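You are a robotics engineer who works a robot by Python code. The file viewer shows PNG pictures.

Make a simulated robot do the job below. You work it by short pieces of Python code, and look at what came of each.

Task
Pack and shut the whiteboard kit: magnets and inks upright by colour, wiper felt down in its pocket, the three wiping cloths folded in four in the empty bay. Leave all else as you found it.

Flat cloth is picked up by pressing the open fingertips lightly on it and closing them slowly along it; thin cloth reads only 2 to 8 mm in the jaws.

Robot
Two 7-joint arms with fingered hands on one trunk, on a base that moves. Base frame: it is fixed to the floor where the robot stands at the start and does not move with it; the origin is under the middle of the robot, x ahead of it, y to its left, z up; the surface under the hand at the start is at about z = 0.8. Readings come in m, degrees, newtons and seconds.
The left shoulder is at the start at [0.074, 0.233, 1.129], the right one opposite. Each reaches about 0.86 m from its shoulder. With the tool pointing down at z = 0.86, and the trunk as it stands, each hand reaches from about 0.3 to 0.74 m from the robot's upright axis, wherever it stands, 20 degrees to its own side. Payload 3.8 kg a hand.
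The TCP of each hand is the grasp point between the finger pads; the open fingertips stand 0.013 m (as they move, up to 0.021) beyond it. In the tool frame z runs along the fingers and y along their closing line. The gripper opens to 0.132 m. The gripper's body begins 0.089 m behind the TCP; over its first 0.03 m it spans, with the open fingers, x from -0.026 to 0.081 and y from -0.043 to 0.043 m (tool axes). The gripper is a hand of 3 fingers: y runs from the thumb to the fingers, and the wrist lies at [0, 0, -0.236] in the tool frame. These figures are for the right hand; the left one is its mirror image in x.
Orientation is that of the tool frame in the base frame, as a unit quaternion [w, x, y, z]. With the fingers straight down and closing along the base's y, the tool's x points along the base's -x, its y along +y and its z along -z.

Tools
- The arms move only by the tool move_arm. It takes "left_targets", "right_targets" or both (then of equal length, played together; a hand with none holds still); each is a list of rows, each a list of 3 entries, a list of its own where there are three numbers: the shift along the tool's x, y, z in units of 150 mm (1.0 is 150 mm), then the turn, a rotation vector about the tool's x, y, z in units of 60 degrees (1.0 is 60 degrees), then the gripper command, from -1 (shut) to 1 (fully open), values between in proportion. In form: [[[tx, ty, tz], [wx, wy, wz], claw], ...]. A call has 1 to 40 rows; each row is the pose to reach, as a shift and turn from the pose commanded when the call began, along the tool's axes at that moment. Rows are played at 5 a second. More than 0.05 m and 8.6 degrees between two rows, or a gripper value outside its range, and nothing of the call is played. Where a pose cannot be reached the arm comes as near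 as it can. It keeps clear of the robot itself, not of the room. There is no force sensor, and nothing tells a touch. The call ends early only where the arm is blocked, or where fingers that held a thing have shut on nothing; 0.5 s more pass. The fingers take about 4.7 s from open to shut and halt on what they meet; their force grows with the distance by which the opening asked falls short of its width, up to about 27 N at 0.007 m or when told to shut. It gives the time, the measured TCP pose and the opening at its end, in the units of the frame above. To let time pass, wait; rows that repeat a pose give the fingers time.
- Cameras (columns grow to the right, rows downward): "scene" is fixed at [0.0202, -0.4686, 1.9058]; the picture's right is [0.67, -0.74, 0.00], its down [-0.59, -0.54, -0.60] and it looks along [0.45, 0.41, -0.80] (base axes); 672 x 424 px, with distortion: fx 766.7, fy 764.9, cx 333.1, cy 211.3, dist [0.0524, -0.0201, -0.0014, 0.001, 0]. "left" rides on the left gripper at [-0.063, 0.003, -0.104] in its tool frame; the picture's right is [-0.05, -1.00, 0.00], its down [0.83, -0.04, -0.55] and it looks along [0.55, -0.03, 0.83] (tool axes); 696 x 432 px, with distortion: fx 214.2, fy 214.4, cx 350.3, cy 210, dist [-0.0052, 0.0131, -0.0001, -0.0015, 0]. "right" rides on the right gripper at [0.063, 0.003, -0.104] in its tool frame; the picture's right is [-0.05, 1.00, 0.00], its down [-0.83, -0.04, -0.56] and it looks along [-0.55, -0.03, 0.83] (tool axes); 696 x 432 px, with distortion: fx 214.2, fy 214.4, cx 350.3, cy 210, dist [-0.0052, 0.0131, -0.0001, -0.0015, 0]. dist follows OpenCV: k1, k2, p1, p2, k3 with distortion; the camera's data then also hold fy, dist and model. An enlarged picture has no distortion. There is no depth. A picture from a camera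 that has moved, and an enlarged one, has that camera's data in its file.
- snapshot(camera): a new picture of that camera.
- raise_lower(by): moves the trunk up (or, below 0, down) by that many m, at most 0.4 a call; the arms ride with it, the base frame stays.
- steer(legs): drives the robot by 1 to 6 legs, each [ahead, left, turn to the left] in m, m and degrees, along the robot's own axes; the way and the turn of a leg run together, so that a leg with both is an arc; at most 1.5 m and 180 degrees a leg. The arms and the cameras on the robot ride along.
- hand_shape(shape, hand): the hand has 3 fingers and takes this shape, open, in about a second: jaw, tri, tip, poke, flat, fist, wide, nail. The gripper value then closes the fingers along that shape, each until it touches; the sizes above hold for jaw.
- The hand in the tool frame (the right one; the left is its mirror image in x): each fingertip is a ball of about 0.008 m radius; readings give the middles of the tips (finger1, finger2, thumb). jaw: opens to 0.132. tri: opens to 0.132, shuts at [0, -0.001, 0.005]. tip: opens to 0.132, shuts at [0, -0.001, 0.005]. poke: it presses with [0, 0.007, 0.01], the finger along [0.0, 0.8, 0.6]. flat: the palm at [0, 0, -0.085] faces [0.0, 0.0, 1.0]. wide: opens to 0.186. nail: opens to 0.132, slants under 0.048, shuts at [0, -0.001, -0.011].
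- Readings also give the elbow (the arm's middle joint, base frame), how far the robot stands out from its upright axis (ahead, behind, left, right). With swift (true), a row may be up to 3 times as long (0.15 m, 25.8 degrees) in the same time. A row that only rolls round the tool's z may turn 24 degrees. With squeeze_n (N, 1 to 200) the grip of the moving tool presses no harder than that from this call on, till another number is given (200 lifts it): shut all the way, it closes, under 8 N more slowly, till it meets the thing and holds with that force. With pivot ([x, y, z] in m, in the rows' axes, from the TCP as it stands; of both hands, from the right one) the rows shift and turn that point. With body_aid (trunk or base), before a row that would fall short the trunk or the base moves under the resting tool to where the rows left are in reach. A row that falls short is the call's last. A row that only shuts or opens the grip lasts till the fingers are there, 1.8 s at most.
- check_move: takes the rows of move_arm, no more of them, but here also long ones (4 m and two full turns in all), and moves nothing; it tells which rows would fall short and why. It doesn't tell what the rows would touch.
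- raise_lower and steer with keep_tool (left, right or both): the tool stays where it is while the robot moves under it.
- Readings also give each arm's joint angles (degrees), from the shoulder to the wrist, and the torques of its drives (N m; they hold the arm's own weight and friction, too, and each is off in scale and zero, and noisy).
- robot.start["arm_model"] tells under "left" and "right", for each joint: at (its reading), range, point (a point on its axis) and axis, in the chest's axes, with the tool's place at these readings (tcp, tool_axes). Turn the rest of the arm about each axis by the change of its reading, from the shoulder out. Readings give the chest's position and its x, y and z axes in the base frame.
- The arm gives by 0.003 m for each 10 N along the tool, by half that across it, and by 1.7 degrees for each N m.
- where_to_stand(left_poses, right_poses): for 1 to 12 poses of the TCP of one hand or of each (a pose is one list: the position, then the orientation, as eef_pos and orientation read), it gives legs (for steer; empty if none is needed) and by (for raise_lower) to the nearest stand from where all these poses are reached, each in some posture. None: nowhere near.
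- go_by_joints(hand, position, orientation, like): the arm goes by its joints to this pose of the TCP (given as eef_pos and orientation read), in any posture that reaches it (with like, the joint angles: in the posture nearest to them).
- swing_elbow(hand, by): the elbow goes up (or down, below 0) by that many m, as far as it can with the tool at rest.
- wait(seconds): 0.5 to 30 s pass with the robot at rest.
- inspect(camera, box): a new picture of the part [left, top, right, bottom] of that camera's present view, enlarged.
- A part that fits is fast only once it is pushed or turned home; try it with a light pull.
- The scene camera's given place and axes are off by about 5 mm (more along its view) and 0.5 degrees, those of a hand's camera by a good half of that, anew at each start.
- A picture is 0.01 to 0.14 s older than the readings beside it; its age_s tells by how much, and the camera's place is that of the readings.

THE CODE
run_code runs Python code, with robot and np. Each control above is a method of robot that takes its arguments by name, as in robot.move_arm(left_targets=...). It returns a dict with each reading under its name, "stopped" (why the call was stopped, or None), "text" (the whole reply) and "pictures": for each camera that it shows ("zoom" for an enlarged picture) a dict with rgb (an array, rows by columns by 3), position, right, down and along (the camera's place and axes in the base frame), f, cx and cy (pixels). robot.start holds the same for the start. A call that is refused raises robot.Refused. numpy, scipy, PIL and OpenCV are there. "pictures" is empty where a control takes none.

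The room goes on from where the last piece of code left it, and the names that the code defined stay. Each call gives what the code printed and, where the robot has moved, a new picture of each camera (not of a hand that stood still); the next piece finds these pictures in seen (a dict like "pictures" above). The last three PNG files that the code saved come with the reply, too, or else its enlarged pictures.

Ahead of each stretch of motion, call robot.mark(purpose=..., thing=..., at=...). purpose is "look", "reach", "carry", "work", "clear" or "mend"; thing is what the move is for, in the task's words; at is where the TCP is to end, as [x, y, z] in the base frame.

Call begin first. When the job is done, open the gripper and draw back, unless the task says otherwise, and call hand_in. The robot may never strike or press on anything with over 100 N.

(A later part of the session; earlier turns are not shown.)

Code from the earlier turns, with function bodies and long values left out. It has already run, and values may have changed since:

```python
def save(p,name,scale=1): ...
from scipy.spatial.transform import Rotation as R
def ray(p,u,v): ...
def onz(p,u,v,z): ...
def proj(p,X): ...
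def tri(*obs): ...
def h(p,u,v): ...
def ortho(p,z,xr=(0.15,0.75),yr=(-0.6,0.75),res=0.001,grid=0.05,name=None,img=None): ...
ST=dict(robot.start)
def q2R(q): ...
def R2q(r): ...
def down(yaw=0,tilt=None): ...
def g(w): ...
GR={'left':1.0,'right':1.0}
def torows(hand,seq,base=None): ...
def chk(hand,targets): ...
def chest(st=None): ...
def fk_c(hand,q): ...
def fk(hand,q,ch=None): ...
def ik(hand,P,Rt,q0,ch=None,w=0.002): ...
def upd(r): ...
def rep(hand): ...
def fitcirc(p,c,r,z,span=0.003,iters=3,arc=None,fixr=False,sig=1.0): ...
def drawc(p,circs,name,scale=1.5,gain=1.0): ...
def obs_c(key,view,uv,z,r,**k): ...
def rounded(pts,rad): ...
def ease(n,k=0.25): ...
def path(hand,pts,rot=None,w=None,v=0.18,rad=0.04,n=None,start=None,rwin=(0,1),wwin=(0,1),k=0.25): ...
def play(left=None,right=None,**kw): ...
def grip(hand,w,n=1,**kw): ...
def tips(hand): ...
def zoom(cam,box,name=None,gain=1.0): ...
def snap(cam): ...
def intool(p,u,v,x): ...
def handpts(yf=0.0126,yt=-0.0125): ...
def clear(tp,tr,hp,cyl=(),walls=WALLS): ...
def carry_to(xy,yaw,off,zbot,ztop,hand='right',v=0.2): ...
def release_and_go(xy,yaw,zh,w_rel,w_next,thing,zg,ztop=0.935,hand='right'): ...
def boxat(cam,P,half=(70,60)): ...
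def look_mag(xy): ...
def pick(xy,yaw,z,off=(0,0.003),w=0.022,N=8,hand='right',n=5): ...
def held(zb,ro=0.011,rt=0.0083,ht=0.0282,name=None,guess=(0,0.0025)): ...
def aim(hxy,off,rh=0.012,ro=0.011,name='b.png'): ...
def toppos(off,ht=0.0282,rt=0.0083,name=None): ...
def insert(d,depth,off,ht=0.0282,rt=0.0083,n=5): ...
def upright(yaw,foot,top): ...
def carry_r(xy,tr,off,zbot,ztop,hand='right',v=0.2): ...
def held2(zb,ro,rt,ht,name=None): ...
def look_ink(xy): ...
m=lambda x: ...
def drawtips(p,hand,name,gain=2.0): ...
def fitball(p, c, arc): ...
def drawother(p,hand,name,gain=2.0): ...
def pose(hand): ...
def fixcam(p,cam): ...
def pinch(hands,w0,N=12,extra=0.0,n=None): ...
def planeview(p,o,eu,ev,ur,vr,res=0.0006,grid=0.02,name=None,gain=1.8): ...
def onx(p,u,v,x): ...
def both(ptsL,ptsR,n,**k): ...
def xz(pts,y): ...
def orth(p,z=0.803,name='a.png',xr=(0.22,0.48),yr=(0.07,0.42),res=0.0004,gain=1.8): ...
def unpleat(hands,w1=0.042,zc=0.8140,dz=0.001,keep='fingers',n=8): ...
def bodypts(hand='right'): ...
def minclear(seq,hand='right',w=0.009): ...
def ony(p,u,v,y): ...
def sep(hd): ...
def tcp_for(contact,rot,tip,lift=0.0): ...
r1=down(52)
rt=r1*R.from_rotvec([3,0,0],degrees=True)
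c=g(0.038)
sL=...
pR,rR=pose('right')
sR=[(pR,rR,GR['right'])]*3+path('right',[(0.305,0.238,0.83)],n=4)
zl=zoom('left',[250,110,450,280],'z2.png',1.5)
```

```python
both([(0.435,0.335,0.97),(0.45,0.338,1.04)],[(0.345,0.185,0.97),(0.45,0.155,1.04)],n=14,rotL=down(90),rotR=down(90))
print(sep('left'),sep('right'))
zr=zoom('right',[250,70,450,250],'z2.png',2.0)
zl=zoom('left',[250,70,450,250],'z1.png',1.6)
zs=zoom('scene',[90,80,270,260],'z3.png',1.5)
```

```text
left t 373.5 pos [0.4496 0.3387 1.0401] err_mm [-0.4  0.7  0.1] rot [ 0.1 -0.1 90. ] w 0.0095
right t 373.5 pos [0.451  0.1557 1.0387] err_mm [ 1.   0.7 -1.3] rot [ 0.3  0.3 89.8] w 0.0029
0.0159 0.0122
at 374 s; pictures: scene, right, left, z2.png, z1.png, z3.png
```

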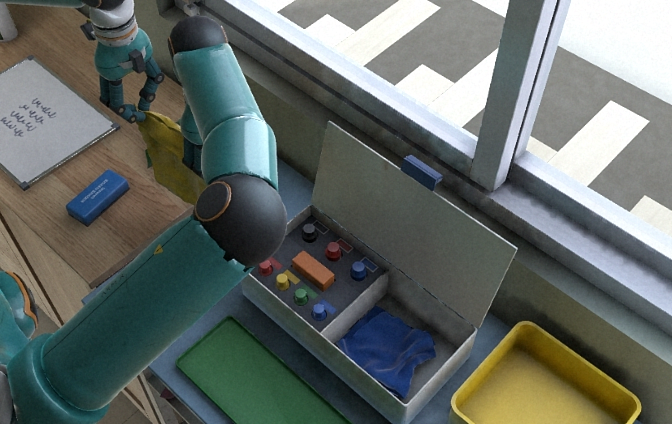

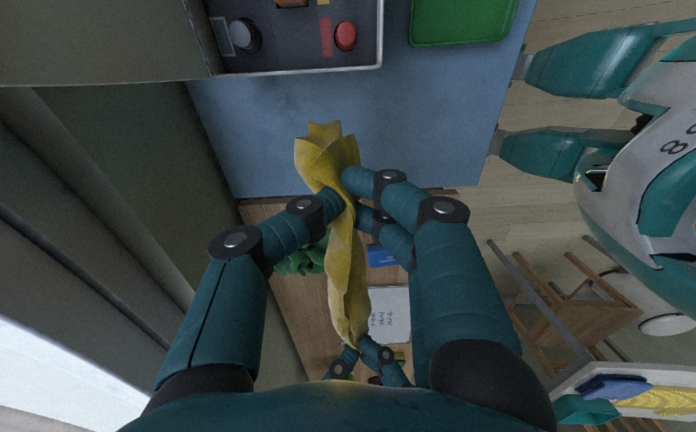

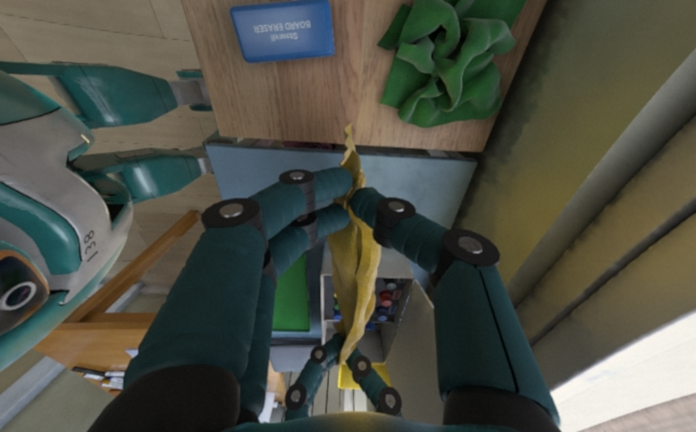

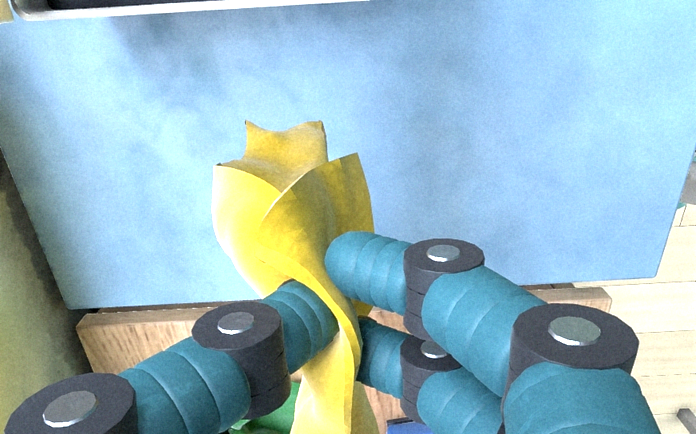

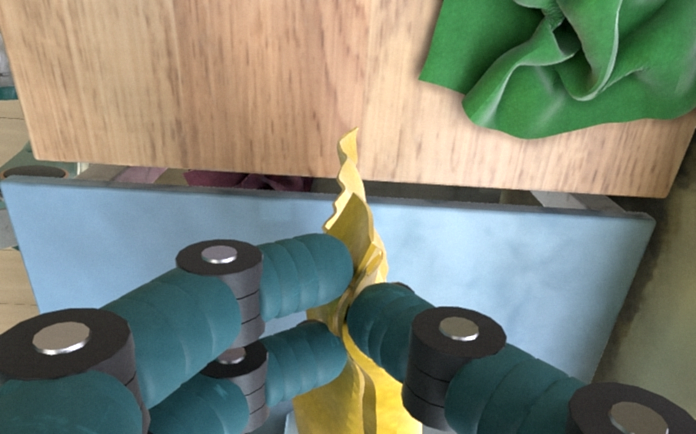

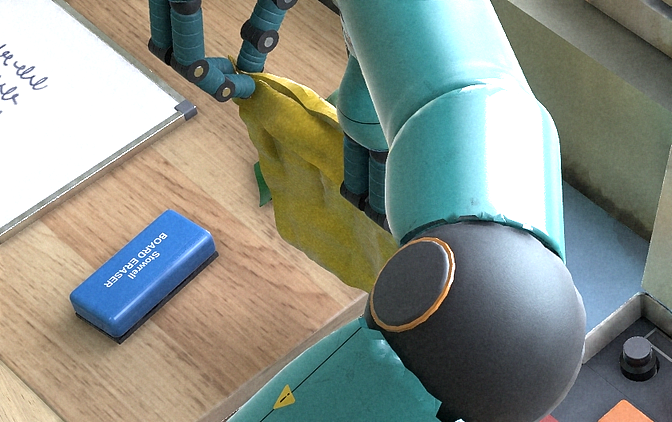

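```python
rR=down(65,tilt=[-12,0,0])
both([(0.455,0.342,1.04)],[(0.455,0.149,1.04)],n=6,rotR=rR)
print(sep('left'),sep('right'))
zr=zoom('right',[230,70,450,250],'z2.png',2.0)
zl=zoom('left',[280,100,420,400],'z1.png',1.6)
```

```text
left t 375.6 pos [0.455  0.34   1.0396] err_mm [ 0.  -2.  -0.4] rot [-0.1 -0.1 89.8] w 0.0094
right t 375.6 pos [0.4546 0.151  1.0408] err_mm [-0.4  2.   0.8] rot [-10.5   6.9  65. ] w 0.003
0.0159 0.0122
at 376 s; pictures: scene, right, left, z2.png, z1.png
```

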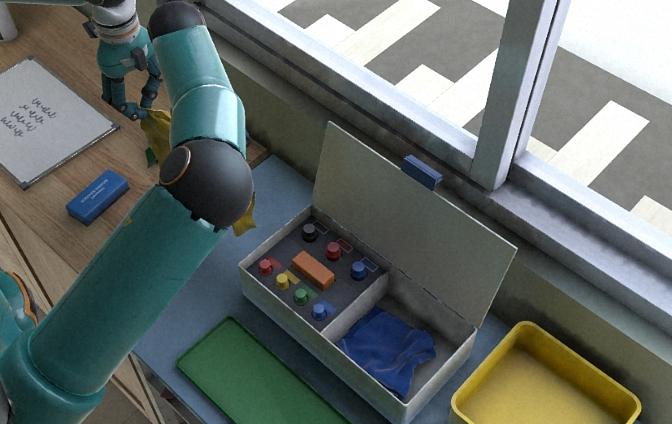

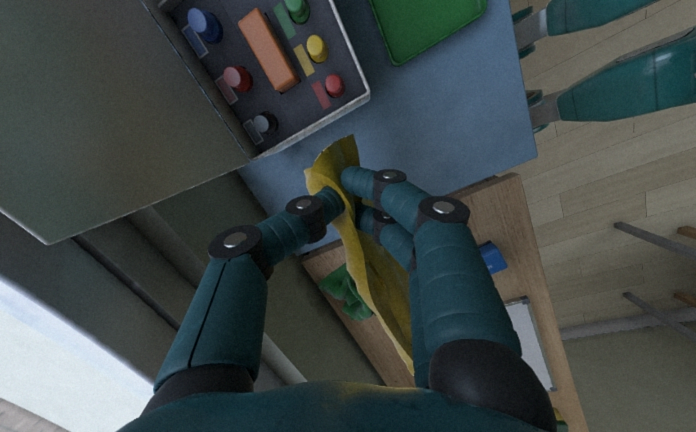

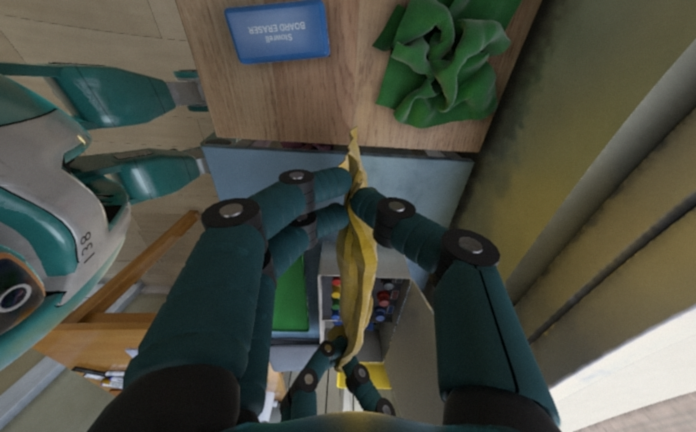

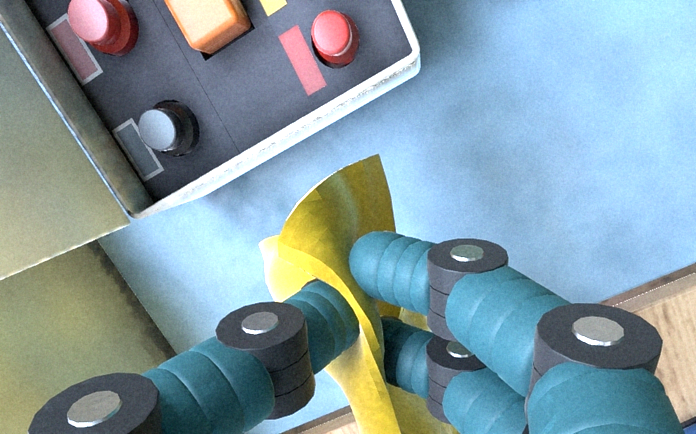

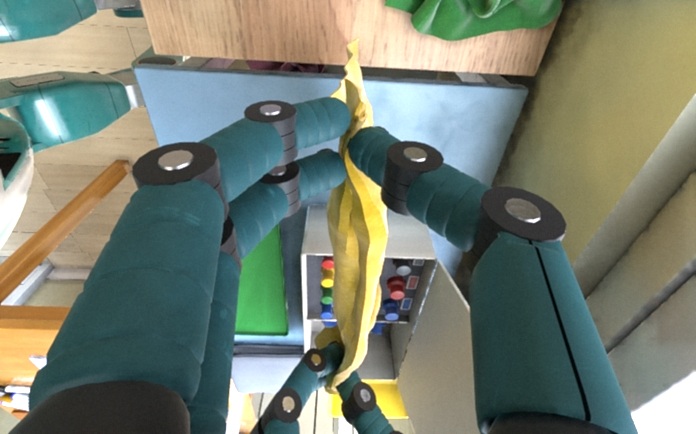

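```python
zs=zoom('scene',[205,175,295,255],'z3.png',1.6)
for x in (0.455,0.47,0.485): print([onx(zs,u,v,x).round(3) for u,v in ((230,330),(370,260))])
```

```text
[array([0.455, 0.159, 0.856]), array([0.455, 0.083, 0.964])]
[array([0.47 , 0.181, 0.82 ]), array([0.47 , 0.102, 0.931])]
[array([0.485, 0.203, 0.783]), array([0.485, 0.122, 0.898])]
at 376 s; pictures: z3.png
```

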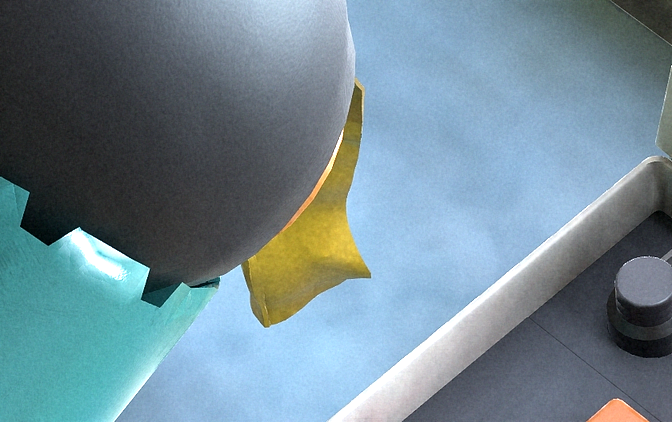

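```python
for z in (0.83,0.84,0.85): print(z,[onz(zs,u,v,z).round(3) for u,v in ((266,326),(371,277),(243,265))])
print([onz(zs,360,82,z).round(3) for z in (0.95,1.0,1.03)])
```

```text
0.83 [array([0.475, 0.167, 0.83 ]), array([0.512, 0.156, 0.83 ]), array([0.487, 0.191, 0.83 ])]
0.84 [array([0.471, 0.162, 0.84 ]), array([0.507, 0.15 , 0.84 ]), array([0.482, 0.185, 0.84 ])]
0.85 [array([0.466, 0.156, 0.85 ]), array([0.503, 0.145, 0.85 ]), array([0.478, 0.179, 0.85 ])]
[array([0.506, 0.142, 0.95 ]), array([0.481, 0.11 , 1.   ]), array([0.466, 0.091, 1.03 ])]
at 376 s; pictures: none, as the robot has not moved
```

```python
rR=down(35,tilt=[-12,0,0])
both([(0.468,0.341,1.03)],[(0.468,0.151,1.03)],n=6,rotR=rR)
print(sep('left'),sep('right'))
zs=zoom('scene',[205,175,295,255],'z3.png',1.6)
zr=zoom('right',[230,70,450,250],'z2.png',2.0)
```

```text
STOPPED: stopped in row 6 (left hand): the held thing left the tool; the commanded pose is now the measured one
left t 377.5 pos [0.468  0.3428 1.0306] err_mm [0.  1.8 0.6] rot [ 0.1 -0.1 90. ] w 0.0
right t 377.5 pos [0.4684 0.1492 1.0296] err_mm [ 0.4 -1.8 -0.4] rot [-12.    3.5  34.7] w 0.0029
0.012 0.0122
at 378 s; pictures: scene, right, left, z3.png, z2.png
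```

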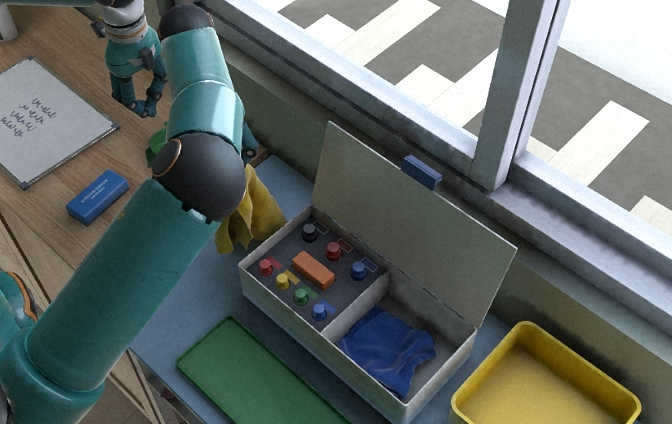

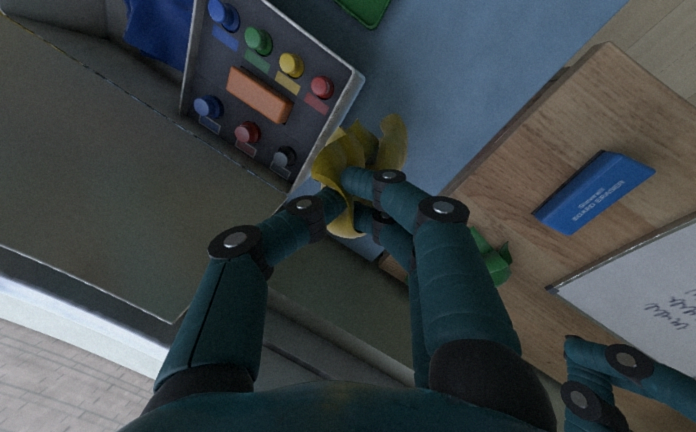

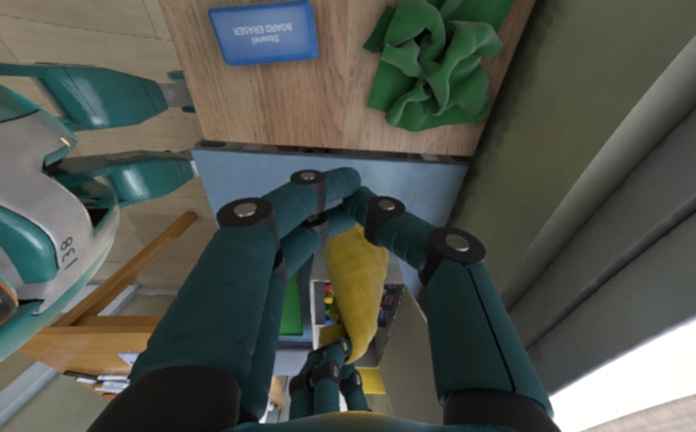

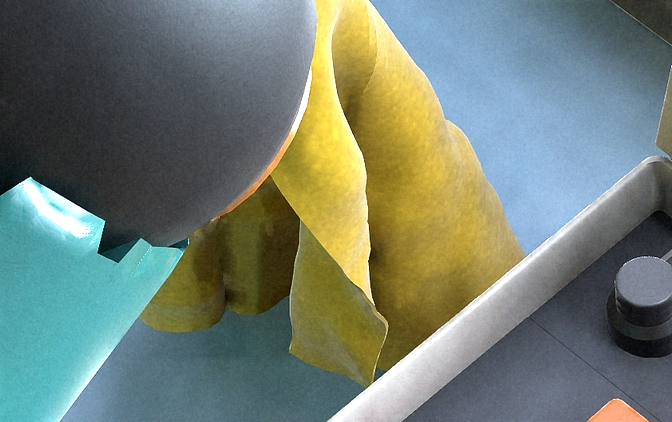

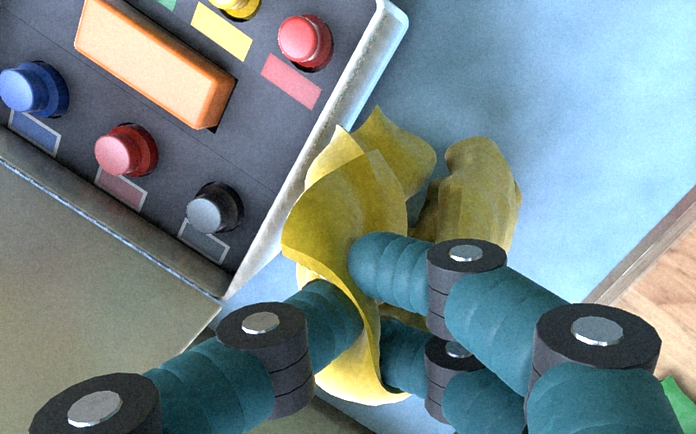

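```python
robot.mark(purpose='mend',thing='yellow wiping cloth',at=[0.285,0.22,0.835])
sR=path('right',[(0.50,0.19,1.105),(0.565,0.22,1.105),(0.53,0.22,1.05),(0.40,0.22,0.91),(0.285,0.22,0.835)],rot=down(30),v=0.17,rad=0.025,rwin=(0,0.3))
sL=path('left',[(0.47,0.43,0.96)],w=0.04,n=7)
play(left=sL,right=sR)
print(sep('right'))
pl=snap('left');orth(pl,name='a.png',xr=(0.24,0.64),yr=(0.05,0.42),res=0.0006,gain=1.6)
zs=zoom('scene',[140,160,320,320],'z3.png',1.6)
zr=zoom('right',[200,100,470,380],'z2.png',2.0)
```

```text
left t 382.9 pos [0.4704 0.4302 0.9596] err_mm [ 0.4  0.2 -0.4] rot [ 0.  0. 90.] w 0.04
right t 382.9 pos [0.2844 0.22   0.8344] err_mm [-0.6  0.  -0.6] rot [ 0.3  0.1 29.8] w 0.0029
0.0122
at 383 s; pictures: scene, right, left, a.png, z3.png, z2.png
```

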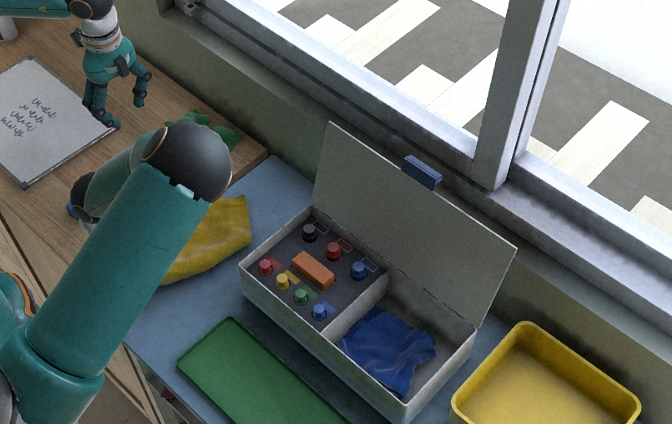

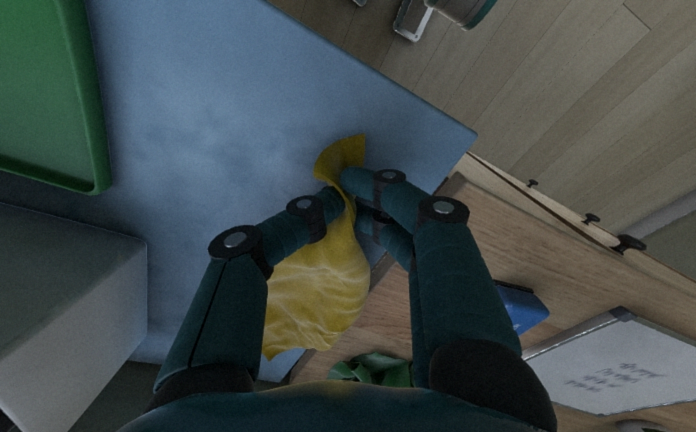

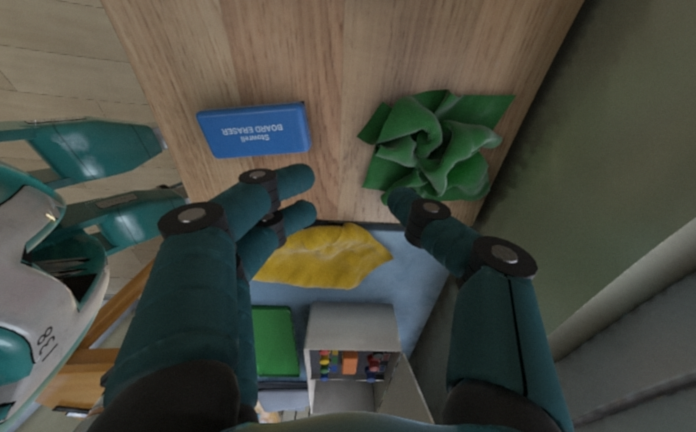

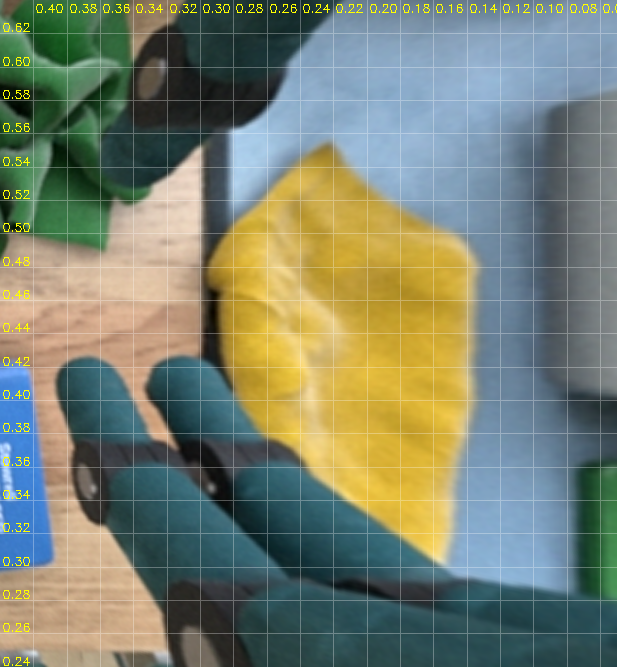

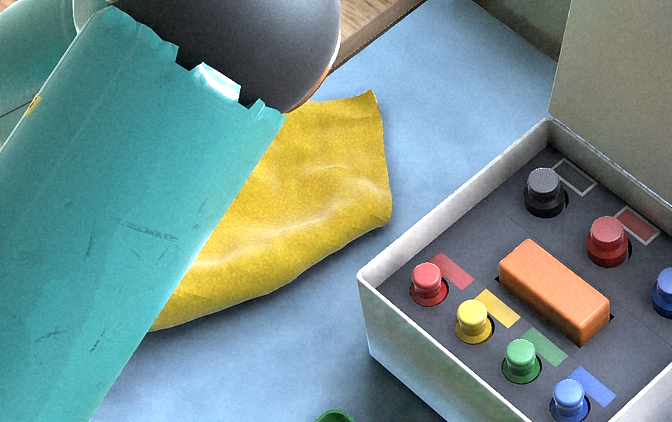

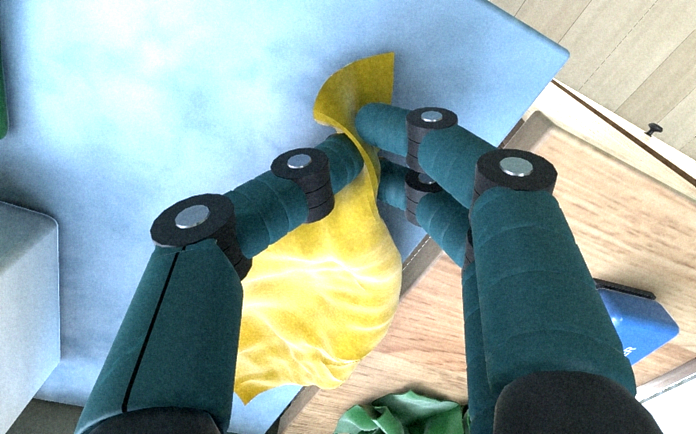

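```python
for x,yw in ((0.29,30),(0.29,40),(0.31,35)):
    print(x,yw,chk('right',[(np.array([0.33,0.21,0.95]),down(yw)),(np.array([0.33,0.21,1.115]),down(yw)),(np.array([x,0.205,1.11]),down(yw)),(np.array([0.42,0.205,0.95]),down(30)),(np.array([0.56,0.205,0.835]),down(30))])[:300])
```

```text
0.29 30 every row is in reach
right fingertips at the last pose, as now bent (base frame): [[0.547, 0.206, 0.832], [0.568, 0.217, 0.832], [0.564, 0.2, 0.834]]
0.29 40 every row is in reach
right fingertips at the last pose, as now bent (base frame): [[0.547, 0.206, 0.832], [0.568, 0.217, 0.832], [0.564, 0.2, 0.834]]
0.31 35 every row is in reach
right fingertips at the last pose, as now bent (base frame): [[0.547, 0.206, 0.832], [0.568, 0.217, 0.832], [0.564, 0.2, 0.834]]
at 383 s; pictures: scene
```

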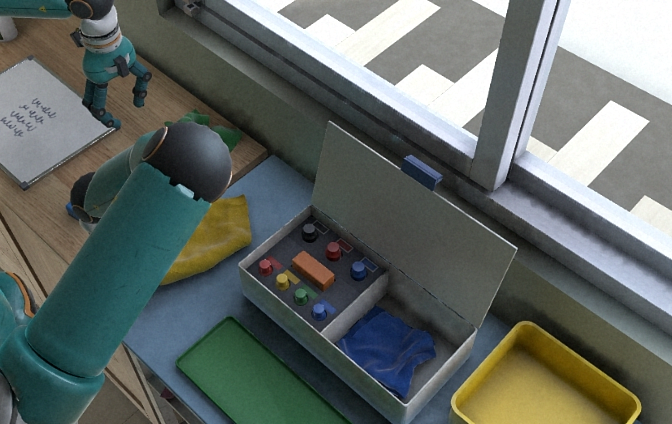

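```python
robot.mark(purpose='mend',thing='yellow wiping cloth',at=[0.555,0.205,0.835])
sR=path('right',[(0.32,0.21,1.0),(0.31,0.205,1.13),(0.28,0.205,1.125)],rot=down(30),v=0.17,rad=0.025)
sR+=path('right',[(0.30,0.205,1.075),(0.43,0.205,0.935),(0.555,0.205,0.835)],start=sR[-1],v=0.15,rad=0.03)
play(right=sR)
print(sep('right'))
pl=snap('left');orth(pl,name='a.png',xr=(0.22,0.62),yr=(0.02,0.42),res=0.0006,gain=1.6)
zr=zoom('right',[200,0,500,260],'z2.png',2.0)
```

```text
right t 389.6 pos [0.5559 0.2054 0.8359] err_mm [0.9 0.4 0.9] rot [-0.7  0.  30.3] w 0.0029
0.0122
at 390 s; pictures: scene, right, a.png, z2.png
```

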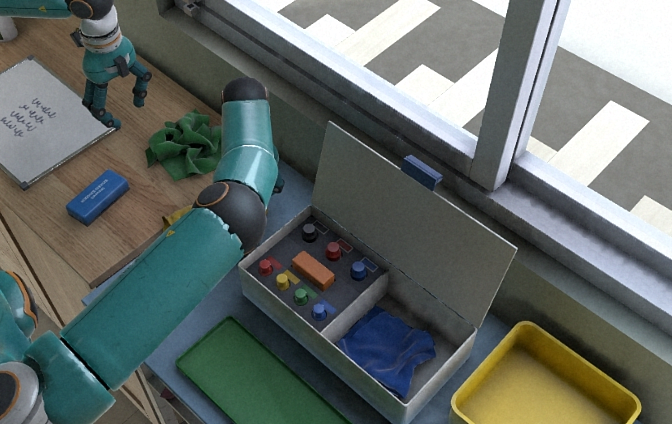

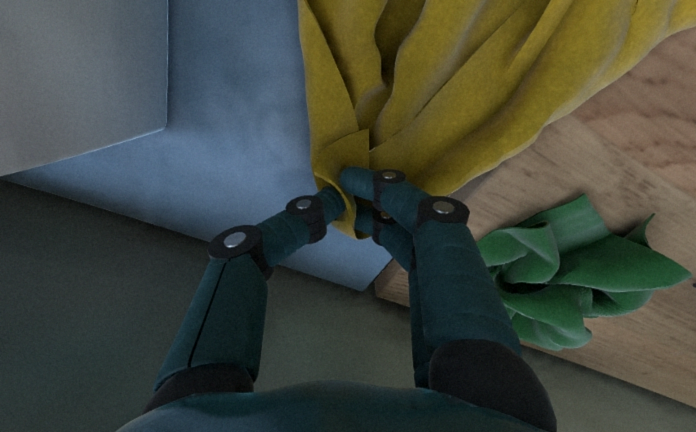

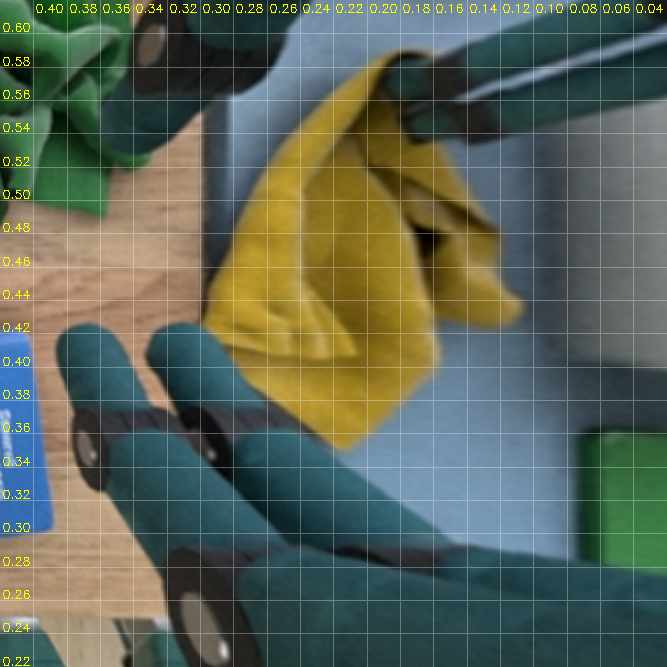

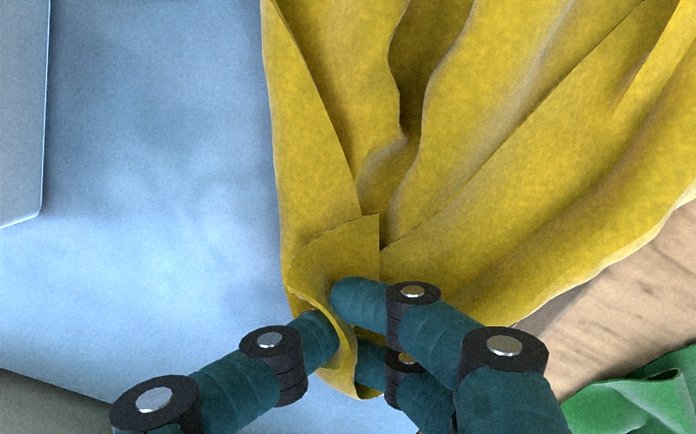

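```python
zl=zoom('left',[255,200,415,310],'z1.png',1.7)
pr=snap('right');orth(pr,name='b.png',xr=(0.34,0.62),yr=(0.06,0.36),res=0.0004,gain=2.0)
zs=zoom('scene',[130,180,230,260],'z3.png',1.6)
```

```text
at 390 s; pictures: z1.png, b.png, z3.png
```

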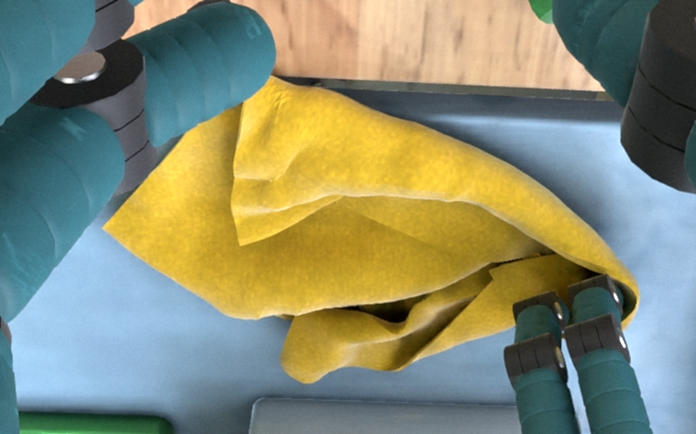

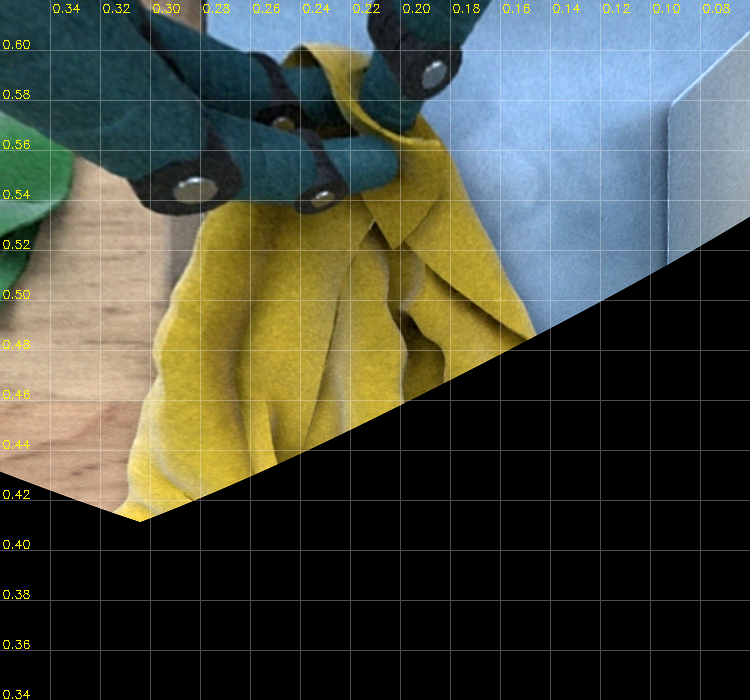

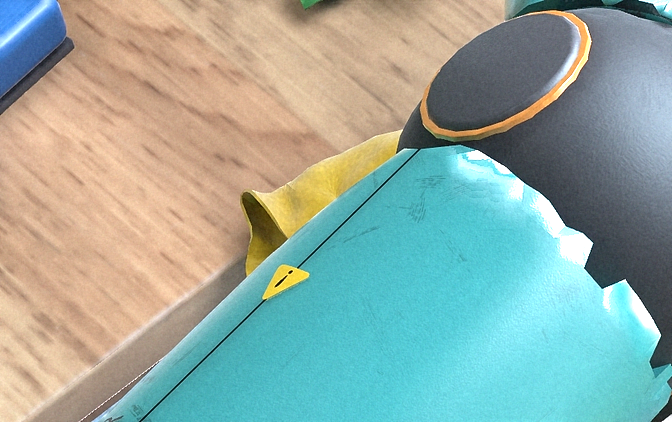

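```python
print(chk('left',[(np.array([0.42,0.30,0.90]),down(135)),(np.array([0.42,0.255,0.87]),down(170)),(np.array([0.425,0.25,0.812]),down(180))])[:300])
print(chk('left',[(np.array([0.42,0.30,0.90]),down(135)),(np.array([0.42,0.255,0.87]),down(170)),(np.array([0.425,0.25,0.812]),down(195))])[:300])
robot.mark(purpose='reach',thing='yellow wiping cloth',at=[0.42,0.25,0.812])
sL=path('left',[(0.42,0.30,0.90),(0.415,0.255,0.868)],rot=down(170),w=0.03)
sR=path('right',[(0.562,0.20,0.84)],rot=down(70),n=7)
play(left=sL,right=sR)
zl=zoom('left',[210,70,490,300],'z1.png',1.7)
orth(zl,name='a.png',xr=(0.33,0.53),yr=(0.13,0.33),res=0.0003,gain=1.7,z=0.805)
```

```text
every row is in reach
left fingertips at the last pose, as now bent (base frame): [[0.407, 0.223, 0.806], [0.431, 0.223, 0.806], [0.419, 0.28, 0.807]]
every row is in reach
left fingertips at the last pose, as now bent (base frame): [[0.415, 0.221, 0.806], [0.438, 0.227, 0.806], [0.411, 0.279, 0.807]]
left t 392.9 pos [0.4154 0.255  0.868 ] err_mm [0.4 0.  0. ] rot [  0.2  -0.3 170.1] w 0.0303
right t 392.9 pos [0.5617 0.1999 0.8407] err_mm [-0.3 -0.1  0.7] rot [ 0.5 -0.1 69.8] w 0.0028
at 393 s; pictures: scene, right, left, z1.png, a.png
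```

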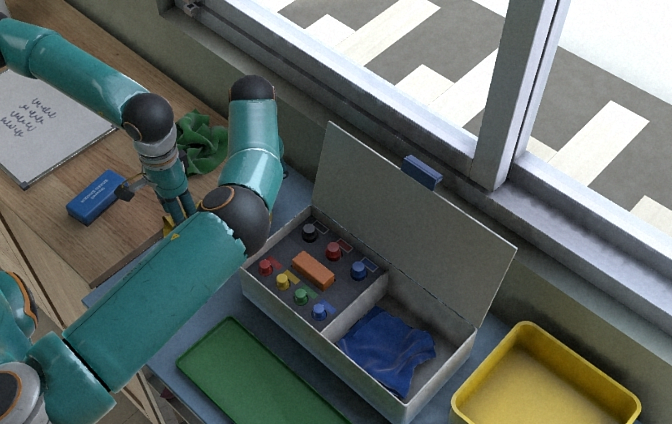

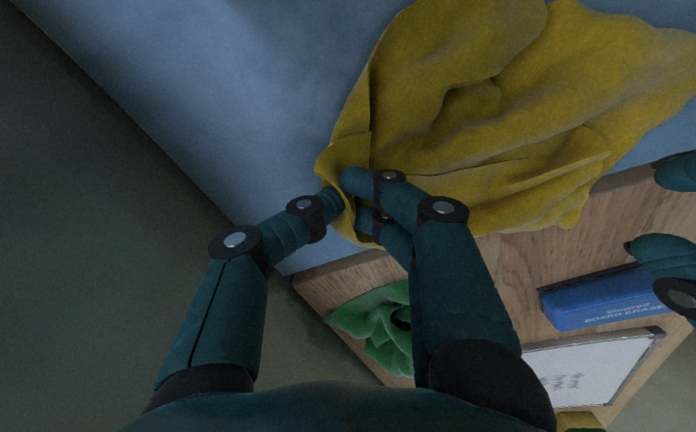

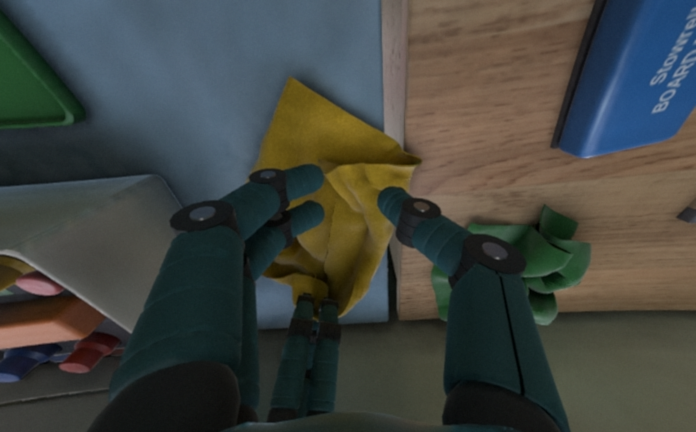

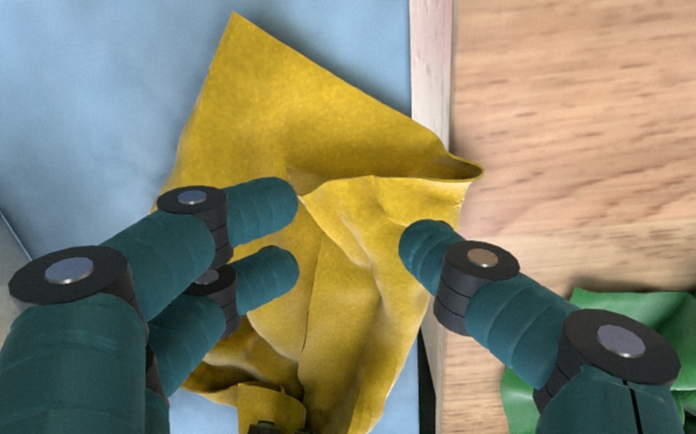

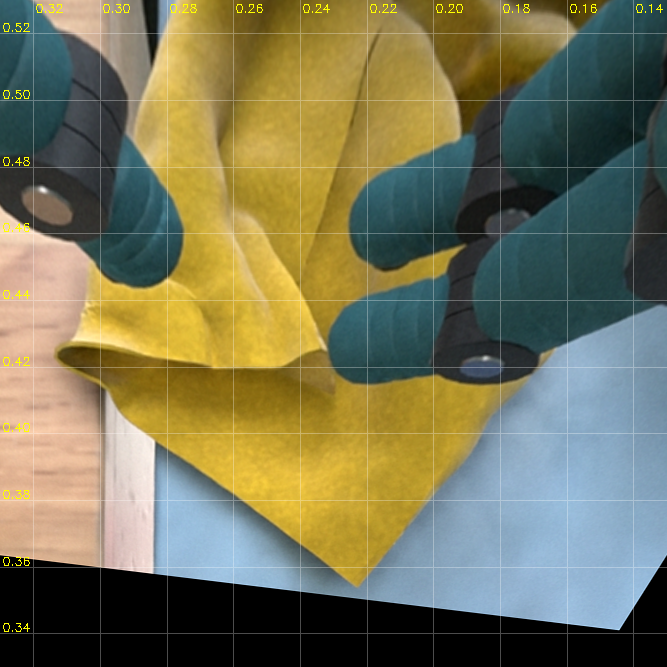

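```python
def lean(yaw,a=-2.0): return down(yaw)*R.from_rotvec([a,0,0],degrees=True)
robot.mark(purpose='reach',thing='yellow wiping cloth',at=[0.391,0.239,0.811])
play(left=path('left',[(0.392,0.240,0.838),(0.3915,0.239,0.8105)],rot=lean(141),w=0.039,rwin=(0,0.65),wwin=(0,0.5),rad=0.012,n=8))
print(tips('left'),ST['left_fingertips'])
zl=zoom('left',[250,110,450,280],'z1.png',1.5)
pinch('left',0.039,N=12,extra=0.001)
print(sep('left'),sep('right'))
zl=zoom('left',[250,110,450,280],'z2.png',1.5)
```

```text
left t 394.8 pos [0.3912 0.2388 0.8141] err_mm [-0.3 -0.2  3.6] rot [  0.3   2.4 140.8] w 0.0394
[[0.3641 0.2251 0.8103]
 [0.3835 0.2105 0.8109]
 [0.4085 0.2599 0.8096]] [[-0.0124, 0.0276, 0.0046], [0.0119, 0.0267, 0.0041], [0.0001, -0.0274, 0.0036]]
left t 397.0 pos [0.3911 0.2382 0.8118] err_mm [-0.1 -0.6 -1.3] rot [  0.4   2.8 140.8] w 0.0104
left [[-0.0117, 0.0077, 0.0027], [0.0121, 0.008, 0.0031], [-0.0005, -0.0063, 0.0011]] [12.91, 4.25, 4.35, -0.1, -0.15, 0.36, 0.09]
0.0143 0.0122
at 397 s; pictures: scene, left, z1.png, z2.png
```

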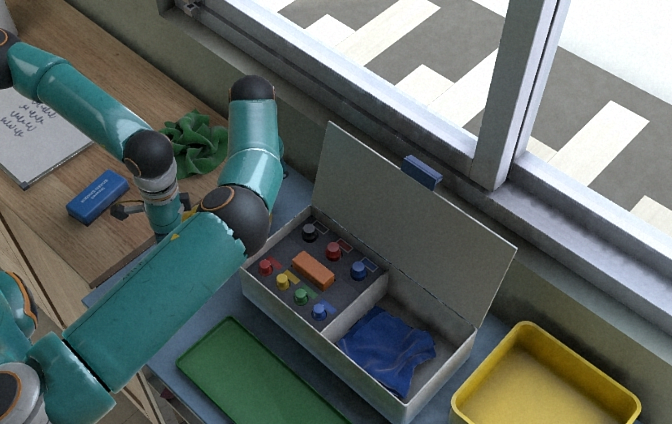

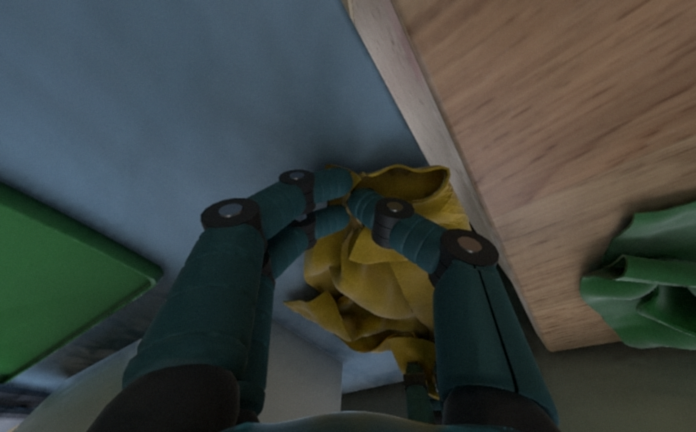

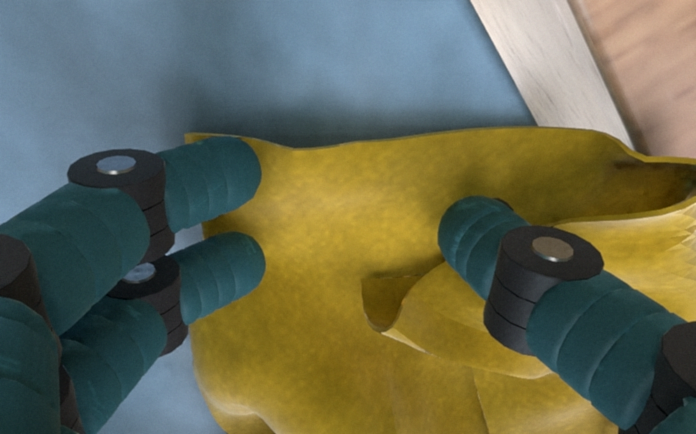

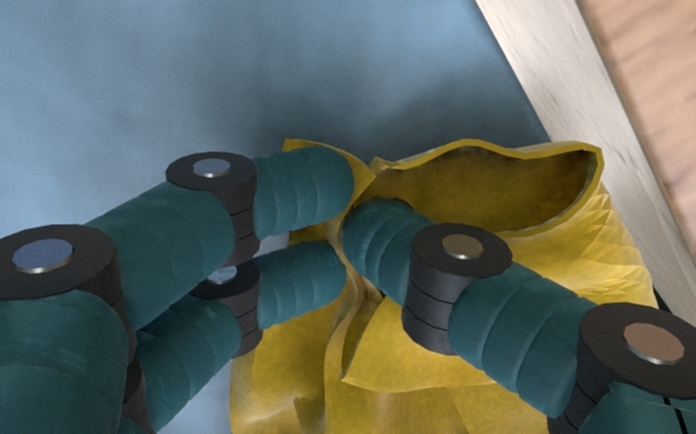

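```python
robot.mark(purpose='mend',thing='yellow wiping cloth',at=[0.33,0.22,1.01])
both([(0.385,0.238,0.85),(0.335,0.215,1.01)],[(0.56,0.2,0.875),(0.545,0.2,1.01)],n=10,rotL=down(141))
print(sep('left'),sep('right'))
pl=snap('left');pr=snap('right')
zl=zoom('left',[200,90,500,400],'z1.png',1.7)
zr=zoom('right',[250,60,600,330],'z2.png',2.0)
```

```text
left t 399.4 pos [0.3353 0.2149 1.0079] err_mm [ 0.3 -0.1 -2.1] rot [  0.4  -0.1 140.7] w 0.0025
right t 399.4 pos [0.5444 0.2006 1.01  ] err_mm [-0.6  0.6  0. ] rot [ 0.6 -0.1 69.6] w 0.0028
0.0133 0.0122
at 400 s; pictures: scene, right, left, z1.png, z2.png
```

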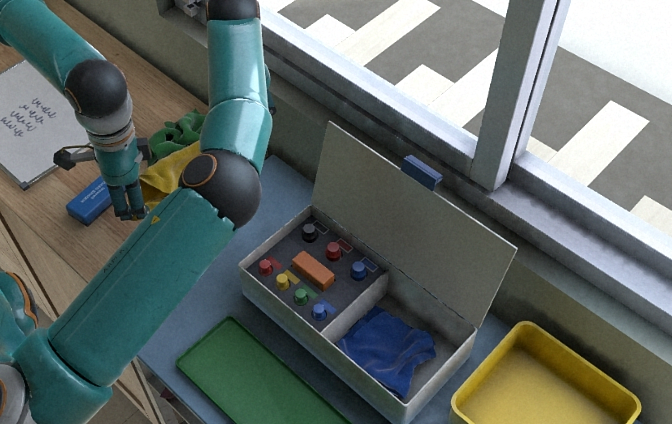

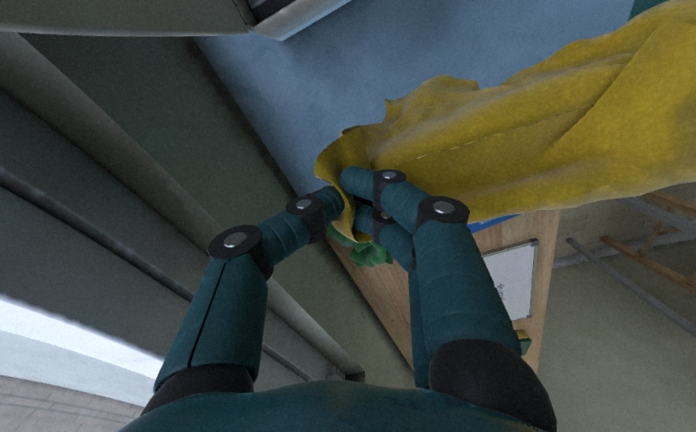

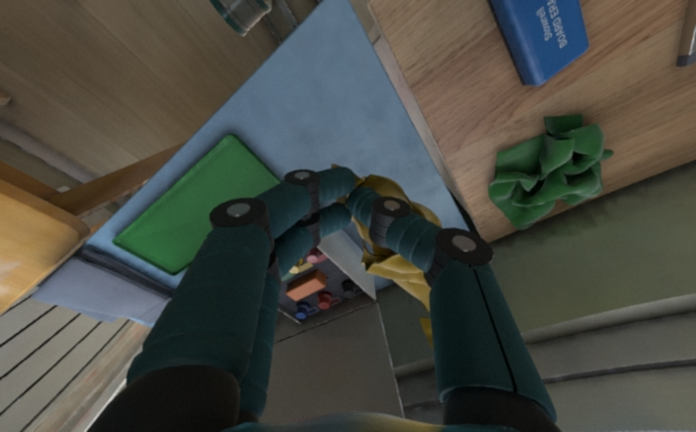

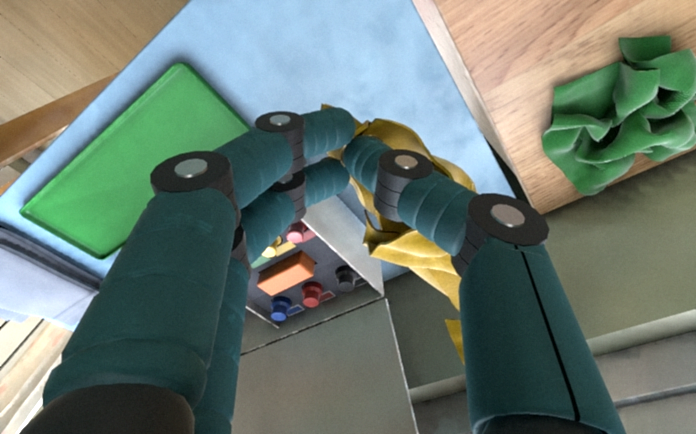

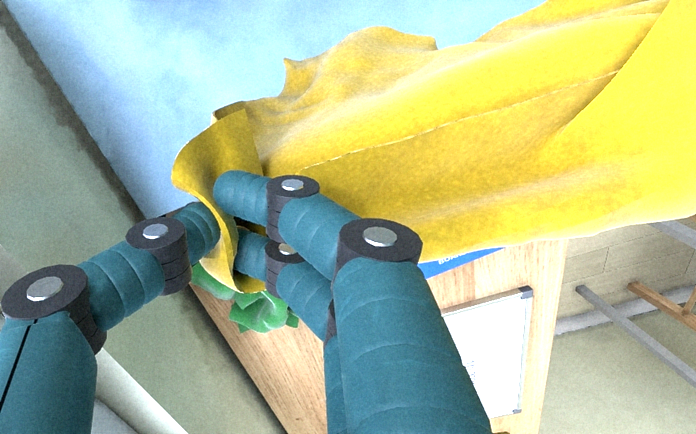

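```python
zl=zoom('left',[310,140,450,300],'z1.png',1.8)
zs=zoom('scene',[110,130,230,230],'z3.png',1.6)
zr=zoom('right',[450,0,696,230],'z2.png',1.7)
```

```text
at 401 s; pictures: z1.png, z3.png, z2.png
```

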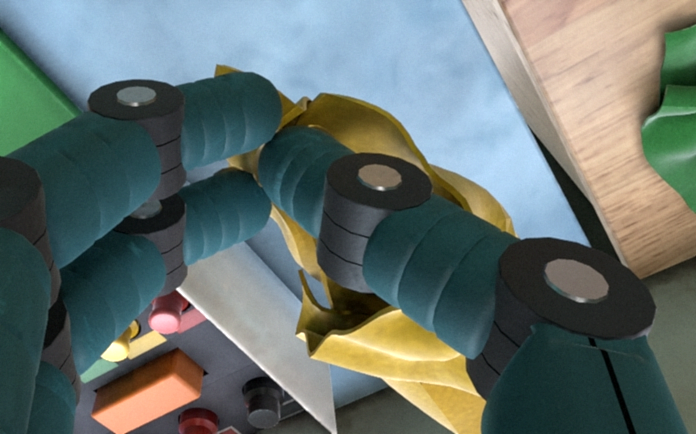

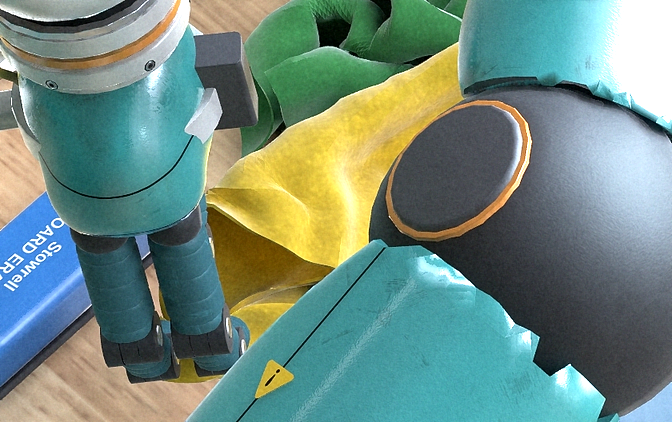

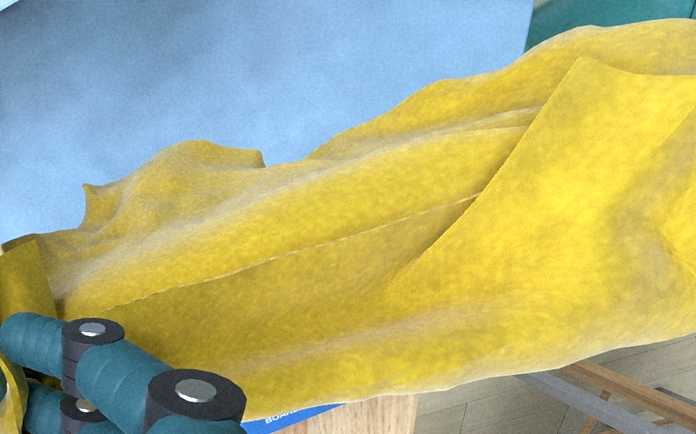

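```python
both([(0.285,0.175,0.985),(0.275,0.205,0.925),(0.27,0.335,0.845)],[(0.495,0.165,0.985),(0.485,0.195,0.925),(0.48,0.32,0.85)],n=15,rad=0.025)
print(sep('left'),sep('right'))
pr=snap('right');orth(pr,name='b.png',xr=(0.24,0.56),yr=(0.08,0.42),res=0.0005,gain=2.0)
pl=snap('left');orth(pl,name='a.png',xr=(0.24,0.56),yr=(0.08,0.42),res=0.0005,gain=1.7)
```

```text
left t 403.9 pos [0.2702 0.3346 0.8451] err_mm [ 0.2 -0.4  0.1] rot [  0.1  -0.3 140.8] w 0.0025
right t 403.9 pos [0.4801 0.3195 0.8488] err_mm [ 0.1 -0.5 -1.2] rot [ 0.6 -0.2 69.8] w 0.0028
0.0133 0.0122
at 404 s; pictures: scene, right, left, b.png, a.png
```

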